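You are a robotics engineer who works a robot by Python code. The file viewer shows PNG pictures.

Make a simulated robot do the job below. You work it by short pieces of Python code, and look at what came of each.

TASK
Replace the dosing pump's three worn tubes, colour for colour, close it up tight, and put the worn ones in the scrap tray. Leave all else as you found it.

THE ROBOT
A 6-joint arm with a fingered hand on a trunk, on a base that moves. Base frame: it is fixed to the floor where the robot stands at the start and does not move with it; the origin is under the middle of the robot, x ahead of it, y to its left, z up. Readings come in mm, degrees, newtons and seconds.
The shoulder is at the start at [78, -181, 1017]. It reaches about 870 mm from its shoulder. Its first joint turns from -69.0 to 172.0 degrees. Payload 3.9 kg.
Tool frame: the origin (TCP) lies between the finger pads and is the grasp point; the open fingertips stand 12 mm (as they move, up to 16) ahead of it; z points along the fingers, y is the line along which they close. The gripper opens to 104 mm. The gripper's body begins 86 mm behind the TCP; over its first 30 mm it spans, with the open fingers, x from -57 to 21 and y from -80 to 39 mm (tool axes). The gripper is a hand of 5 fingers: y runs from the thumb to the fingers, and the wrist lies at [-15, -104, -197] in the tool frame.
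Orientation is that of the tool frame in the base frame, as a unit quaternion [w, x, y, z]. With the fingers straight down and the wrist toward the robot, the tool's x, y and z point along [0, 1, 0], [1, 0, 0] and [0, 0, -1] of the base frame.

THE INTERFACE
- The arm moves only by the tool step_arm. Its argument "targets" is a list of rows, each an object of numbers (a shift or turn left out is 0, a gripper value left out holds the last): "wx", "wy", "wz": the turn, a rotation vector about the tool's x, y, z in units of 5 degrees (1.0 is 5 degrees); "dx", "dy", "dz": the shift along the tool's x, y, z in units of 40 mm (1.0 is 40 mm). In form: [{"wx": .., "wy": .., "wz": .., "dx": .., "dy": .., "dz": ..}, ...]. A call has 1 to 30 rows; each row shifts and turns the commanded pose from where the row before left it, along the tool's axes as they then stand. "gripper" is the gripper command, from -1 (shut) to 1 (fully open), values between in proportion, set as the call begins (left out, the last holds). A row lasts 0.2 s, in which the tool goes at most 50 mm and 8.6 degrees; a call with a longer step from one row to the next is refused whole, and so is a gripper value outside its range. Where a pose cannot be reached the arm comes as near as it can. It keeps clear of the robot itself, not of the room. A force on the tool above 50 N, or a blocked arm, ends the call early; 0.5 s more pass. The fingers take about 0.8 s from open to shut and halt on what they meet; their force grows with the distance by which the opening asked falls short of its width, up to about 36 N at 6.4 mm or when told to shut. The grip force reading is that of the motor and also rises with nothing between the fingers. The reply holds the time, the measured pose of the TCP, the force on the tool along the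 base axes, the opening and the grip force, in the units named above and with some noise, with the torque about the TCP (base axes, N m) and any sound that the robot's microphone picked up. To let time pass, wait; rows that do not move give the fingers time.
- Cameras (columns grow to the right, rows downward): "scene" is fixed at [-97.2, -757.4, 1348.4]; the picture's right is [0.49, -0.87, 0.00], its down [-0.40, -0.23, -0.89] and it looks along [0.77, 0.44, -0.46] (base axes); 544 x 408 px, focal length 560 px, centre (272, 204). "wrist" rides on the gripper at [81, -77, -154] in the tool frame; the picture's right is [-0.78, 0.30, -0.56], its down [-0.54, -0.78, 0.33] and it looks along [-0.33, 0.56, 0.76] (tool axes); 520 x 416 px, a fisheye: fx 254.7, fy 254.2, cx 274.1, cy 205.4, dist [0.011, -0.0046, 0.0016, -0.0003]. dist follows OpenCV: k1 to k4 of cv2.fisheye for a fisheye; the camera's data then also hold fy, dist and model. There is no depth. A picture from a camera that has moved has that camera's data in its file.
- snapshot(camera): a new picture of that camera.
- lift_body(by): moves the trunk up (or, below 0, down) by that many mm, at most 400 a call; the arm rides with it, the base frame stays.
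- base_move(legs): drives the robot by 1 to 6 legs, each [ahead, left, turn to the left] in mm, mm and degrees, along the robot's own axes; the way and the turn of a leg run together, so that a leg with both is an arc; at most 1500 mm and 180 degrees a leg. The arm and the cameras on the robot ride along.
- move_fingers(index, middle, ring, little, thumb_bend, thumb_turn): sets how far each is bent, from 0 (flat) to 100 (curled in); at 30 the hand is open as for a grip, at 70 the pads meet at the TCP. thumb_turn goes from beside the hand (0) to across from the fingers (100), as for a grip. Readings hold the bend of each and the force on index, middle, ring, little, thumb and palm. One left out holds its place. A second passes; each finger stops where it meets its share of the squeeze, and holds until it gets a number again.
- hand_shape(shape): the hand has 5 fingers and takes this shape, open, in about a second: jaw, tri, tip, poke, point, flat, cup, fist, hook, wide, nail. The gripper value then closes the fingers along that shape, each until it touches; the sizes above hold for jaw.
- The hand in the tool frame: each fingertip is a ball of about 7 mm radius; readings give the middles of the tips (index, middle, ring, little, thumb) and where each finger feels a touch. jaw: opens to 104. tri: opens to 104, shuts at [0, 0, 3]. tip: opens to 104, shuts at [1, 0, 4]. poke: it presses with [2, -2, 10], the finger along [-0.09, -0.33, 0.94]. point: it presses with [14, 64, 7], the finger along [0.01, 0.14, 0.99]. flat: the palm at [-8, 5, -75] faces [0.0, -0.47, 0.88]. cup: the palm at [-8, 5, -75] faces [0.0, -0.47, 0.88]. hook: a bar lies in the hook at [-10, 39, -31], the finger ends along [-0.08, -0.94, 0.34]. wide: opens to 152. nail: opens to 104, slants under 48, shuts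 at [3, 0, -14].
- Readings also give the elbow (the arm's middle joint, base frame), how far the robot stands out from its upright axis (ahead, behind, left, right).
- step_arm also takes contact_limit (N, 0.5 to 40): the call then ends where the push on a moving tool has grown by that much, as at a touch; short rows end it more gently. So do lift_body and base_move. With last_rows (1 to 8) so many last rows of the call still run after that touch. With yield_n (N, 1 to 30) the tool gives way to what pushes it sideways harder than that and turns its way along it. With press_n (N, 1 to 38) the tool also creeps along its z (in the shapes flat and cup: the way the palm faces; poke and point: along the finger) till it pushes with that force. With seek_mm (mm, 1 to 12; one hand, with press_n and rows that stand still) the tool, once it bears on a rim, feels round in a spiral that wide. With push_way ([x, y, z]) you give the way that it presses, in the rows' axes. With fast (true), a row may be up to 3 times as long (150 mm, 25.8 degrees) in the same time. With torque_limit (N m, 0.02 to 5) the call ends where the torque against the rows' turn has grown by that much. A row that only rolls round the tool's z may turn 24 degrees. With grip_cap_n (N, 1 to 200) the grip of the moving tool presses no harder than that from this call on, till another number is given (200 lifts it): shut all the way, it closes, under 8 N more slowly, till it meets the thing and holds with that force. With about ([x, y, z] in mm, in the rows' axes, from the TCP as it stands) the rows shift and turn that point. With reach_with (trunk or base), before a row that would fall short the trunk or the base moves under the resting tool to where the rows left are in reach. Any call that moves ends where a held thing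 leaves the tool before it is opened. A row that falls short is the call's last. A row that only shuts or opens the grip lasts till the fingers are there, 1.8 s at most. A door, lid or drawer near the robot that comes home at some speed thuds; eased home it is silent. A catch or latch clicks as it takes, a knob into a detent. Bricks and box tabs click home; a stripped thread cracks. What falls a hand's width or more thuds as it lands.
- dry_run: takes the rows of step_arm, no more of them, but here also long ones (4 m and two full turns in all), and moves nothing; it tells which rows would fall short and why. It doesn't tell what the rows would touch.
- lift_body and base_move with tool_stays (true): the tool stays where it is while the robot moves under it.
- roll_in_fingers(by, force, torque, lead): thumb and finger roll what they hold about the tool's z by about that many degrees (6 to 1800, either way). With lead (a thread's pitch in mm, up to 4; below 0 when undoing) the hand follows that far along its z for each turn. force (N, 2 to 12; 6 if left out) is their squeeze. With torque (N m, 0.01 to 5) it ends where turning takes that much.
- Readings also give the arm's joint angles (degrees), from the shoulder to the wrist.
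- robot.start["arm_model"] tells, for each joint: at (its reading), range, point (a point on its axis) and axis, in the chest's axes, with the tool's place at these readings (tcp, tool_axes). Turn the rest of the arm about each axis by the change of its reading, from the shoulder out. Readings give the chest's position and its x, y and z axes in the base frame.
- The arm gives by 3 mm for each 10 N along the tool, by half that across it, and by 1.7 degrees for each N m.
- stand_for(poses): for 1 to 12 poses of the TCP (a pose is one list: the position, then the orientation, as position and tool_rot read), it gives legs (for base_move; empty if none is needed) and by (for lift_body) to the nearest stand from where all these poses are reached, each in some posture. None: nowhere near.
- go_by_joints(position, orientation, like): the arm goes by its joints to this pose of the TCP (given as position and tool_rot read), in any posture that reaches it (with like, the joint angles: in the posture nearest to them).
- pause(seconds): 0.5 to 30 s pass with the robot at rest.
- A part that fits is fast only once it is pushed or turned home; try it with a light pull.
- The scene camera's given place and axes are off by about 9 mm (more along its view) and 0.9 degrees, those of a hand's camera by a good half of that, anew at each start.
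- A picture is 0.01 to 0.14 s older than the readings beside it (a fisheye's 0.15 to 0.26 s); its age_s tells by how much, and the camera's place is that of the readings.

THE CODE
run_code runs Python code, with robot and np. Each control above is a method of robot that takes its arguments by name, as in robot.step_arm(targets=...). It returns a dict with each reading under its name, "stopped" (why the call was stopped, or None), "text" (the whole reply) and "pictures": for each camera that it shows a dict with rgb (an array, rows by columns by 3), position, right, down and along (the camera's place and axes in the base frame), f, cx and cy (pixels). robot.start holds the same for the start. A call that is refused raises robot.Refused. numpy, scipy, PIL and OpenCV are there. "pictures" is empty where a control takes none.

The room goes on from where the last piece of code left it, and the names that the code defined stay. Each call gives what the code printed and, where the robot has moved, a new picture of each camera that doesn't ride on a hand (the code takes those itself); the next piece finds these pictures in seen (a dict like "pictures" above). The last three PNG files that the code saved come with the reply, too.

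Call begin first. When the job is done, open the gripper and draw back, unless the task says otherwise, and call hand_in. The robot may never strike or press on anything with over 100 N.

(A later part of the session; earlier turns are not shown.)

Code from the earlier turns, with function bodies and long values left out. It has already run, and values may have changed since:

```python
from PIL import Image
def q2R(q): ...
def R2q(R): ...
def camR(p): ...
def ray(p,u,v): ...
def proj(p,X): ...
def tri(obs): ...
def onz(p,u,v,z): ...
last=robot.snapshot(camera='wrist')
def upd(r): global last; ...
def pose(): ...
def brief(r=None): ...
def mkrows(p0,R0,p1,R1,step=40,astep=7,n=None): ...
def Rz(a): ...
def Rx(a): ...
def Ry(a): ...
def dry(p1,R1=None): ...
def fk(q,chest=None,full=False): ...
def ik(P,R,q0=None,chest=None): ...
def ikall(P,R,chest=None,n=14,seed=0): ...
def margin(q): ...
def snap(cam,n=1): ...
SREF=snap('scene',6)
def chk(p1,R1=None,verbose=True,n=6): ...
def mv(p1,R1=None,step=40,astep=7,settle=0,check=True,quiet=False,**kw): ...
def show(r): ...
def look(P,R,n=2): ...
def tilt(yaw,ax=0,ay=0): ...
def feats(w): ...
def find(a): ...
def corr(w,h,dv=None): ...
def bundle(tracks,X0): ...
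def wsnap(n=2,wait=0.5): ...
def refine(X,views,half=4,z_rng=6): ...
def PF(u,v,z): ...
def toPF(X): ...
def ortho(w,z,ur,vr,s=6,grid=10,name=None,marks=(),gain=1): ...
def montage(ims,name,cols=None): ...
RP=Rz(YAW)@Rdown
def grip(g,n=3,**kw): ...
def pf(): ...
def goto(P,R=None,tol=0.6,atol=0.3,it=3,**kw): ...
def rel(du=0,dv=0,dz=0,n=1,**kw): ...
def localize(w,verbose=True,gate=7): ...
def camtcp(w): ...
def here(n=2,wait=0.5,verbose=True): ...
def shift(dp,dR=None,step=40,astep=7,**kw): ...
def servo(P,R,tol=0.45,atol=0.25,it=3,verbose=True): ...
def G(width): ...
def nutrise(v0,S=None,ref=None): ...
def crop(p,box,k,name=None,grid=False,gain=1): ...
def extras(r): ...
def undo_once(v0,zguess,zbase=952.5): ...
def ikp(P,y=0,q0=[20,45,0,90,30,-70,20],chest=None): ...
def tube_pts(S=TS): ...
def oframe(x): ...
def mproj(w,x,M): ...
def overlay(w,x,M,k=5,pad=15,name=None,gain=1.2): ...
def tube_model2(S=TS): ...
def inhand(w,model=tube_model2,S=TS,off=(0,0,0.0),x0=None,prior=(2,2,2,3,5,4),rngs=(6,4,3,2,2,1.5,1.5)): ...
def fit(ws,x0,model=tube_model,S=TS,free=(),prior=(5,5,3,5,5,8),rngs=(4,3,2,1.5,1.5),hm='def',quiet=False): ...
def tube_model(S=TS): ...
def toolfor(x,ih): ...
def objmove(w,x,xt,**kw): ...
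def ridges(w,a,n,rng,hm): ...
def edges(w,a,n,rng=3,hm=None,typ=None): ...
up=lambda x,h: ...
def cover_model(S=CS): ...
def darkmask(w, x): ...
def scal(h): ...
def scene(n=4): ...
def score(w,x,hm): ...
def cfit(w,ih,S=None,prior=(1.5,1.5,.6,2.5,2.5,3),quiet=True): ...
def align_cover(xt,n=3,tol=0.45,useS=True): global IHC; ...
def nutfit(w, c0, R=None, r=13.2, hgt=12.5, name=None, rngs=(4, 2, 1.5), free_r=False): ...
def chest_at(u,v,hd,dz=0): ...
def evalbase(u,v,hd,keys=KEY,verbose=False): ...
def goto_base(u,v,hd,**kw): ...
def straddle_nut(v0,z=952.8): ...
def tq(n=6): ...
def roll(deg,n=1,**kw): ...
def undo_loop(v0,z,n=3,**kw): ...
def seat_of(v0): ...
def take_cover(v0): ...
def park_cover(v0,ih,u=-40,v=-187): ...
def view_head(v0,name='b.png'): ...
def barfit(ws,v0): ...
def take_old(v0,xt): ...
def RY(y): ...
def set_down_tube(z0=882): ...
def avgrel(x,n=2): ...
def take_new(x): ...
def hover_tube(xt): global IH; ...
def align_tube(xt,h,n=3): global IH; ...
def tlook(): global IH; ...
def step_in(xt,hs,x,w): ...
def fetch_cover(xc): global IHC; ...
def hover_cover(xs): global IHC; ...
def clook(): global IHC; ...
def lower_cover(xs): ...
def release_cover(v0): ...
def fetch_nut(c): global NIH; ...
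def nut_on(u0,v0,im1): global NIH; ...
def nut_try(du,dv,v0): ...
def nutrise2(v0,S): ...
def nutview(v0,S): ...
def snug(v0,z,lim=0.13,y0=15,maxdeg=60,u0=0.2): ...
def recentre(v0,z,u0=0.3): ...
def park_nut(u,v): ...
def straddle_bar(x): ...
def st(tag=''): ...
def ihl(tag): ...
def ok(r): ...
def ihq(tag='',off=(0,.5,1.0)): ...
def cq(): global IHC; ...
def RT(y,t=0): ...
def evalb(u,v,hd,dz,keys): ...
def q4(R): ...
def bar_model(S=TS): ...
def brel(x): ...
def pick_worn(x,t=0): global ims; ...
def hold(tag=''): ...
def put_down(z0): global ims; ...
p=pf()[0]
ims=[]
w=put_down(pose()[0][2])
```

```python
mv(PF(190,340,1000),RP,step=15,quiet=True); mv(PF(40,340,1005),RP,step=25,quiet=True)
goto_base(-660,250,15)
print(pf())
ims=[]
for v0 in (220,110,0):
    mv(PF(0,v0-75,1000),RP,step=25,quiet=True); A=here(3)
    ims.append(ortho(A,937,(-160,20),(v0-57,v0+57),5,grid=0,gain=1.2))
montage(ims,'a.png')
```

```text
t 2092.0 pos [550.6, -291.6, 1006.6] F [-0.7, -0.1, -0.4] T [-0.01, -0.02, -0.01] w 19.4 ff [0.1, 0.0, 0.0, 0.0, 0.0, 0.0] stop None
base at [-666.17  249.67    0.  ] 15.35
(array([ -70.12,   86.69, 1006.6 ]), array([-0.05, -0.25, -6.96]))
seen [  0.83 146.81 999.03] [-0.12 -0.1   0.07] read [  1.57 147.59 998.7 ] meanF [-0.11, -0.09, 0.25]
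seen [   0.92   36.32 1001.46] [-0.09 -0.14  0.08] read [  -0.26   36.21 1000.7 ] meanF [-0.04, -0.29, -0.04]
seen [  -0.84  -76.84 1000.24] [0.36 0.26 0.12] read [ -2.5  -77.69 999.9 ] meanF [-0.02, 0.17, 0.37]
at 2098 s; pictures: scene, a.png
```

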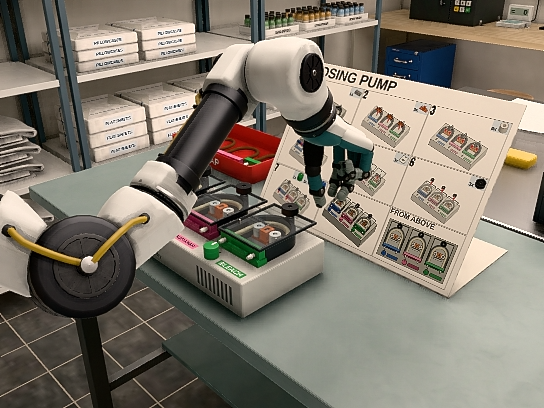

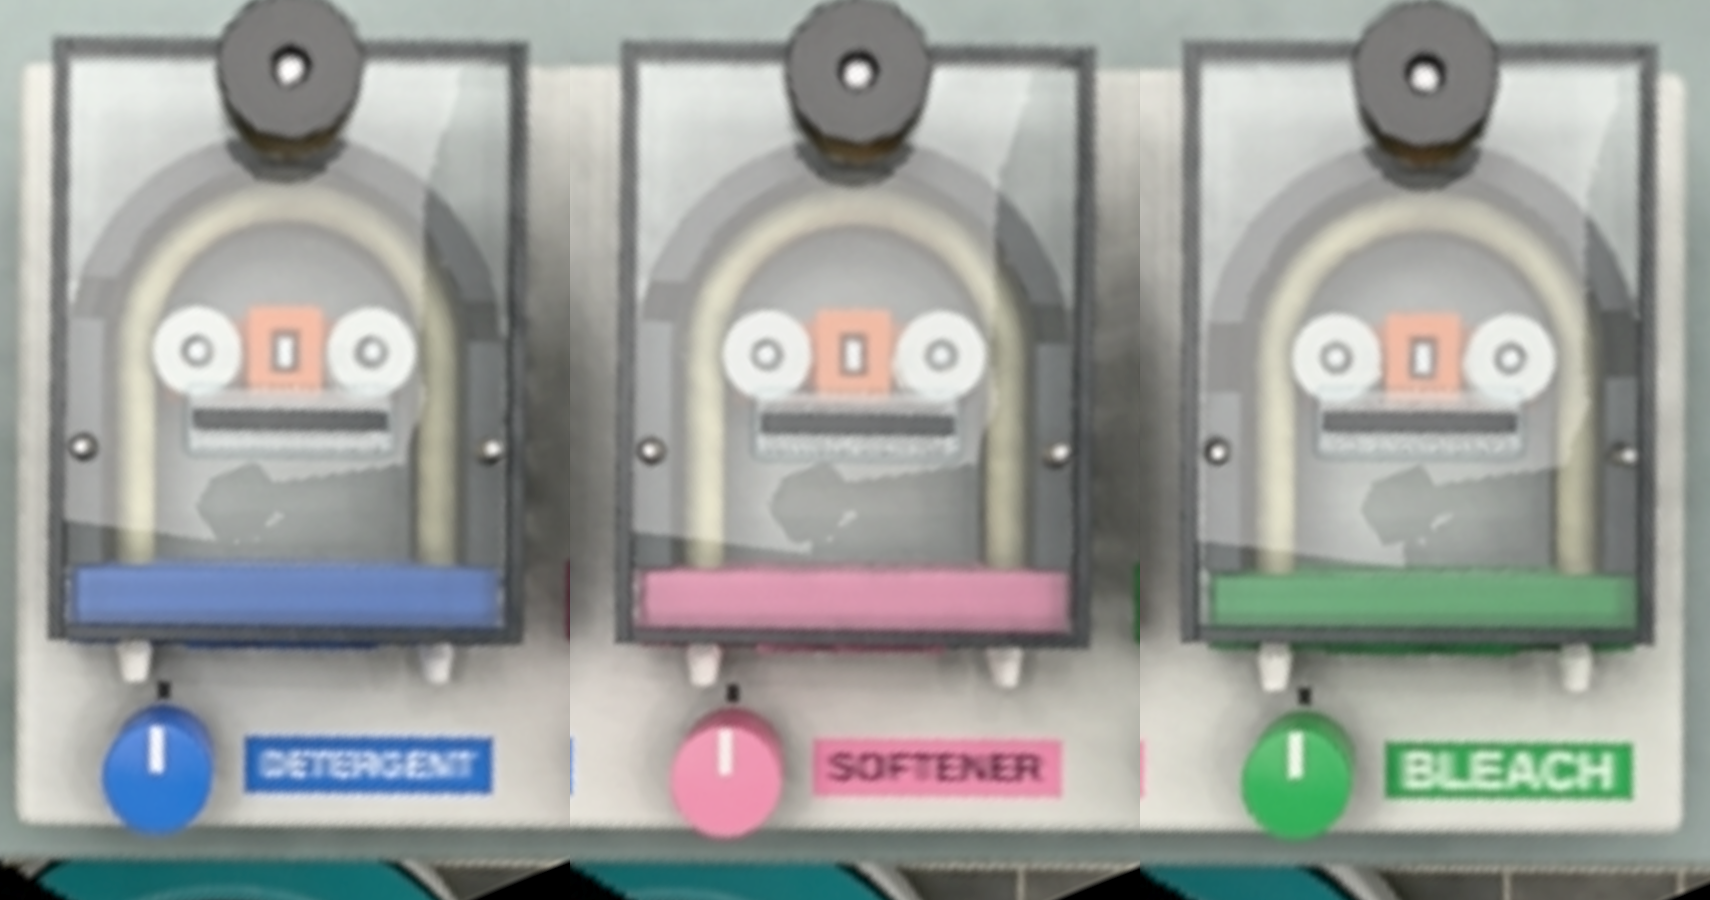

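```python
mv(PF(-30,40,1020),RP,step=20,quiet=True)
goto_base(-681,210,16.45)
for P,t in (((-110,20,1090),30),((-150,20,1110),40),((-200,20,1120),50)):
    print(P,t,chk(PF(*P),RT(0,t)))
```

```text
t 2102.0 pos [560.8, -370.2, 1019.3] F [-0.2, 0.2, -0.3] T [-0.02, 0.01, -0.03] w 19.4 ff [0.0, 0.0, 0.1, 0.0, 0.0, 0.0] stop None
base at [-676.68  210.39    0.  ] 16.15
ik err 0.0 min margin 11 q [ 13.  27.   0. 133.   2. -81.  28.] elbow [ 108. -333.  972.] wrist [ 308. -305. 1209.]
(-110, 20, 1090) 30 (3.2813451671951066e-12, 11.018336806295281)
ik err 0.0 min margin 2 q [  1.  30.   0. 142.  -7. -72.  36.] elbow [  48. -349.  969.] wrist [ 253. -289. 1194.]
(-150, 20, 1110) 40 (4.625939464407034e-12, 1.849105655949785)
ik err 8.4 min margin 0 q [-34.  75.   0. 144. -38. -68. 100.] elbow [  -7. -501. 1169.] wrist [ 198. -273. 1159.]
(-200, 20, 1120) 50 (8.374541282412025, 2.842170943040401e-14)
at 2102 s; pictures: scene
```

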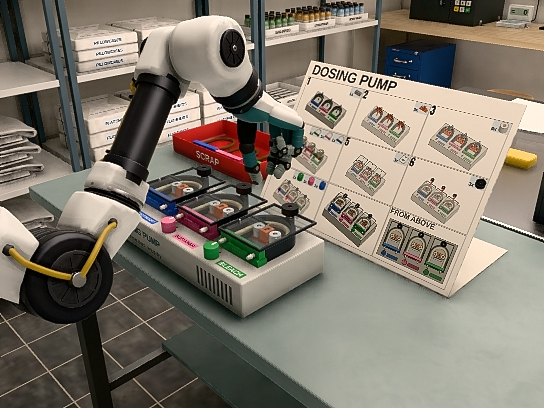

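```python
mv(PF(-100,40,1100),RT(0,28),step=20,astep=5)
upd(robot.lift_body(by=70)); brief()
upd(robot.hand_shape(shape='jaw')); grip(1,4); brief()
upd(robot.pause(seconds=3))
S=scene(5)
print([nutrise2(v,S) for v in (0,110,220)])
montage([crop(SREF,(90,100,350,330),3),crop(S,(90,100,350,330),3)],'a.png')
d=np.abs(S['rgb'].astype(float)*(SREF['rgb'].mean()/S['rgb'].mean())-SREF['rgb']).max(2)
Image.fromarray(np.clip(d*3,0,255).astype(np.uint8)).resize((1088,816)).save('b.png')
```

```text
t 2103.7 pos [507.0, -330.8, 1101.3] F [-1.0, 0.4, -0.5] T [-0.02, -0.02, 0.01] w 19.4 ff [0.0, 0.0, 0.0, 0.0, 0.0, 0.0] stop None
t 2105.2 pos [507.3, -328.5, 1169.6] F [0.0, -0.4, -0.1] T [-0.01, 0.03, -0.02] w 19.4 ff [0.0, 0.0, 0.0, 0.1, 0.1, 0.0] stop None
t 2107.0 pos [505.9, -329.1, 1169.1] F [-0.5, -0.6, 0.2] T [0.02, 0.01, 0.0] w 103.8 ff [0.0, 0.0, 0.0, 0.1, 0.0, 0.0] stop None
[(-0.0, np.float64(0.0)), (-0.0, np.float64(0.0)), (-0.0, np.float64(-0.125))]
at 2110 s; pictures: scene, a.png, b.png
```

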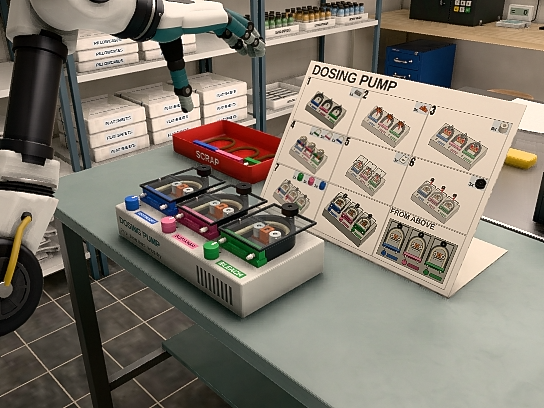

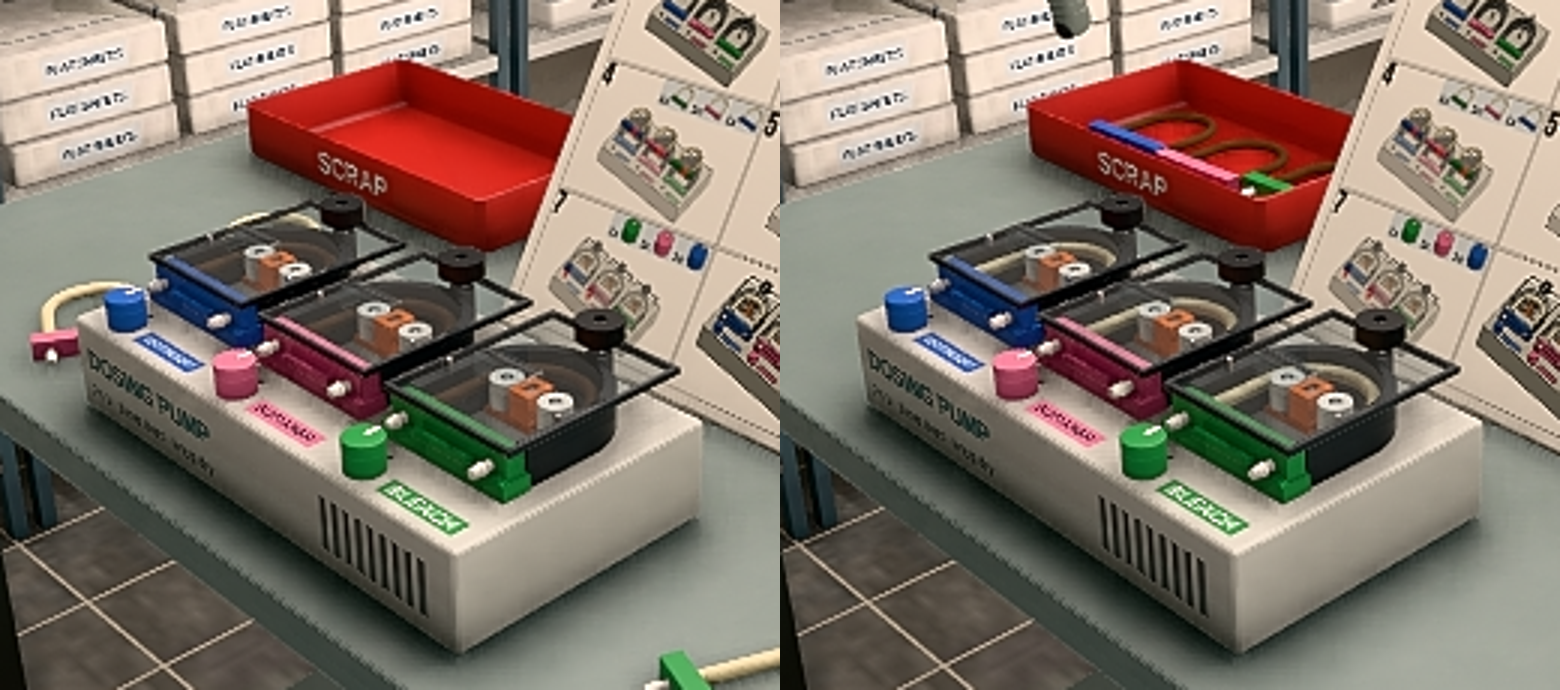

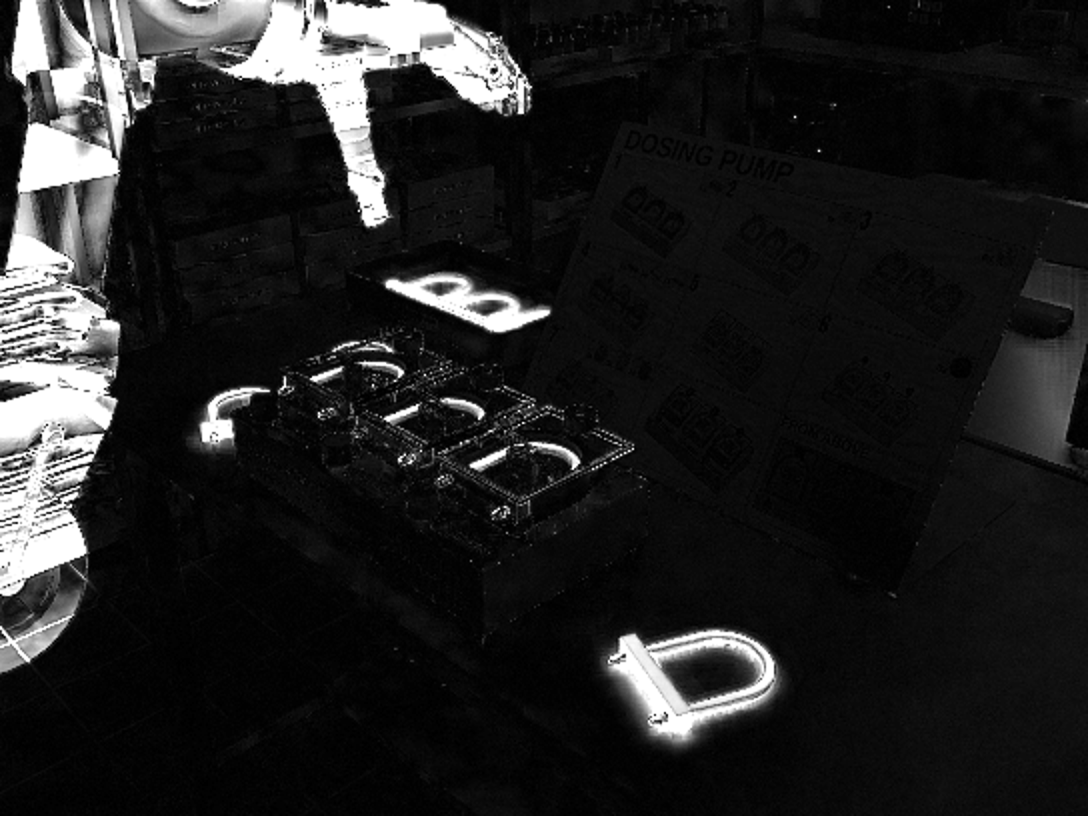

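Request:
hand_in()

```text
Handed in.
```

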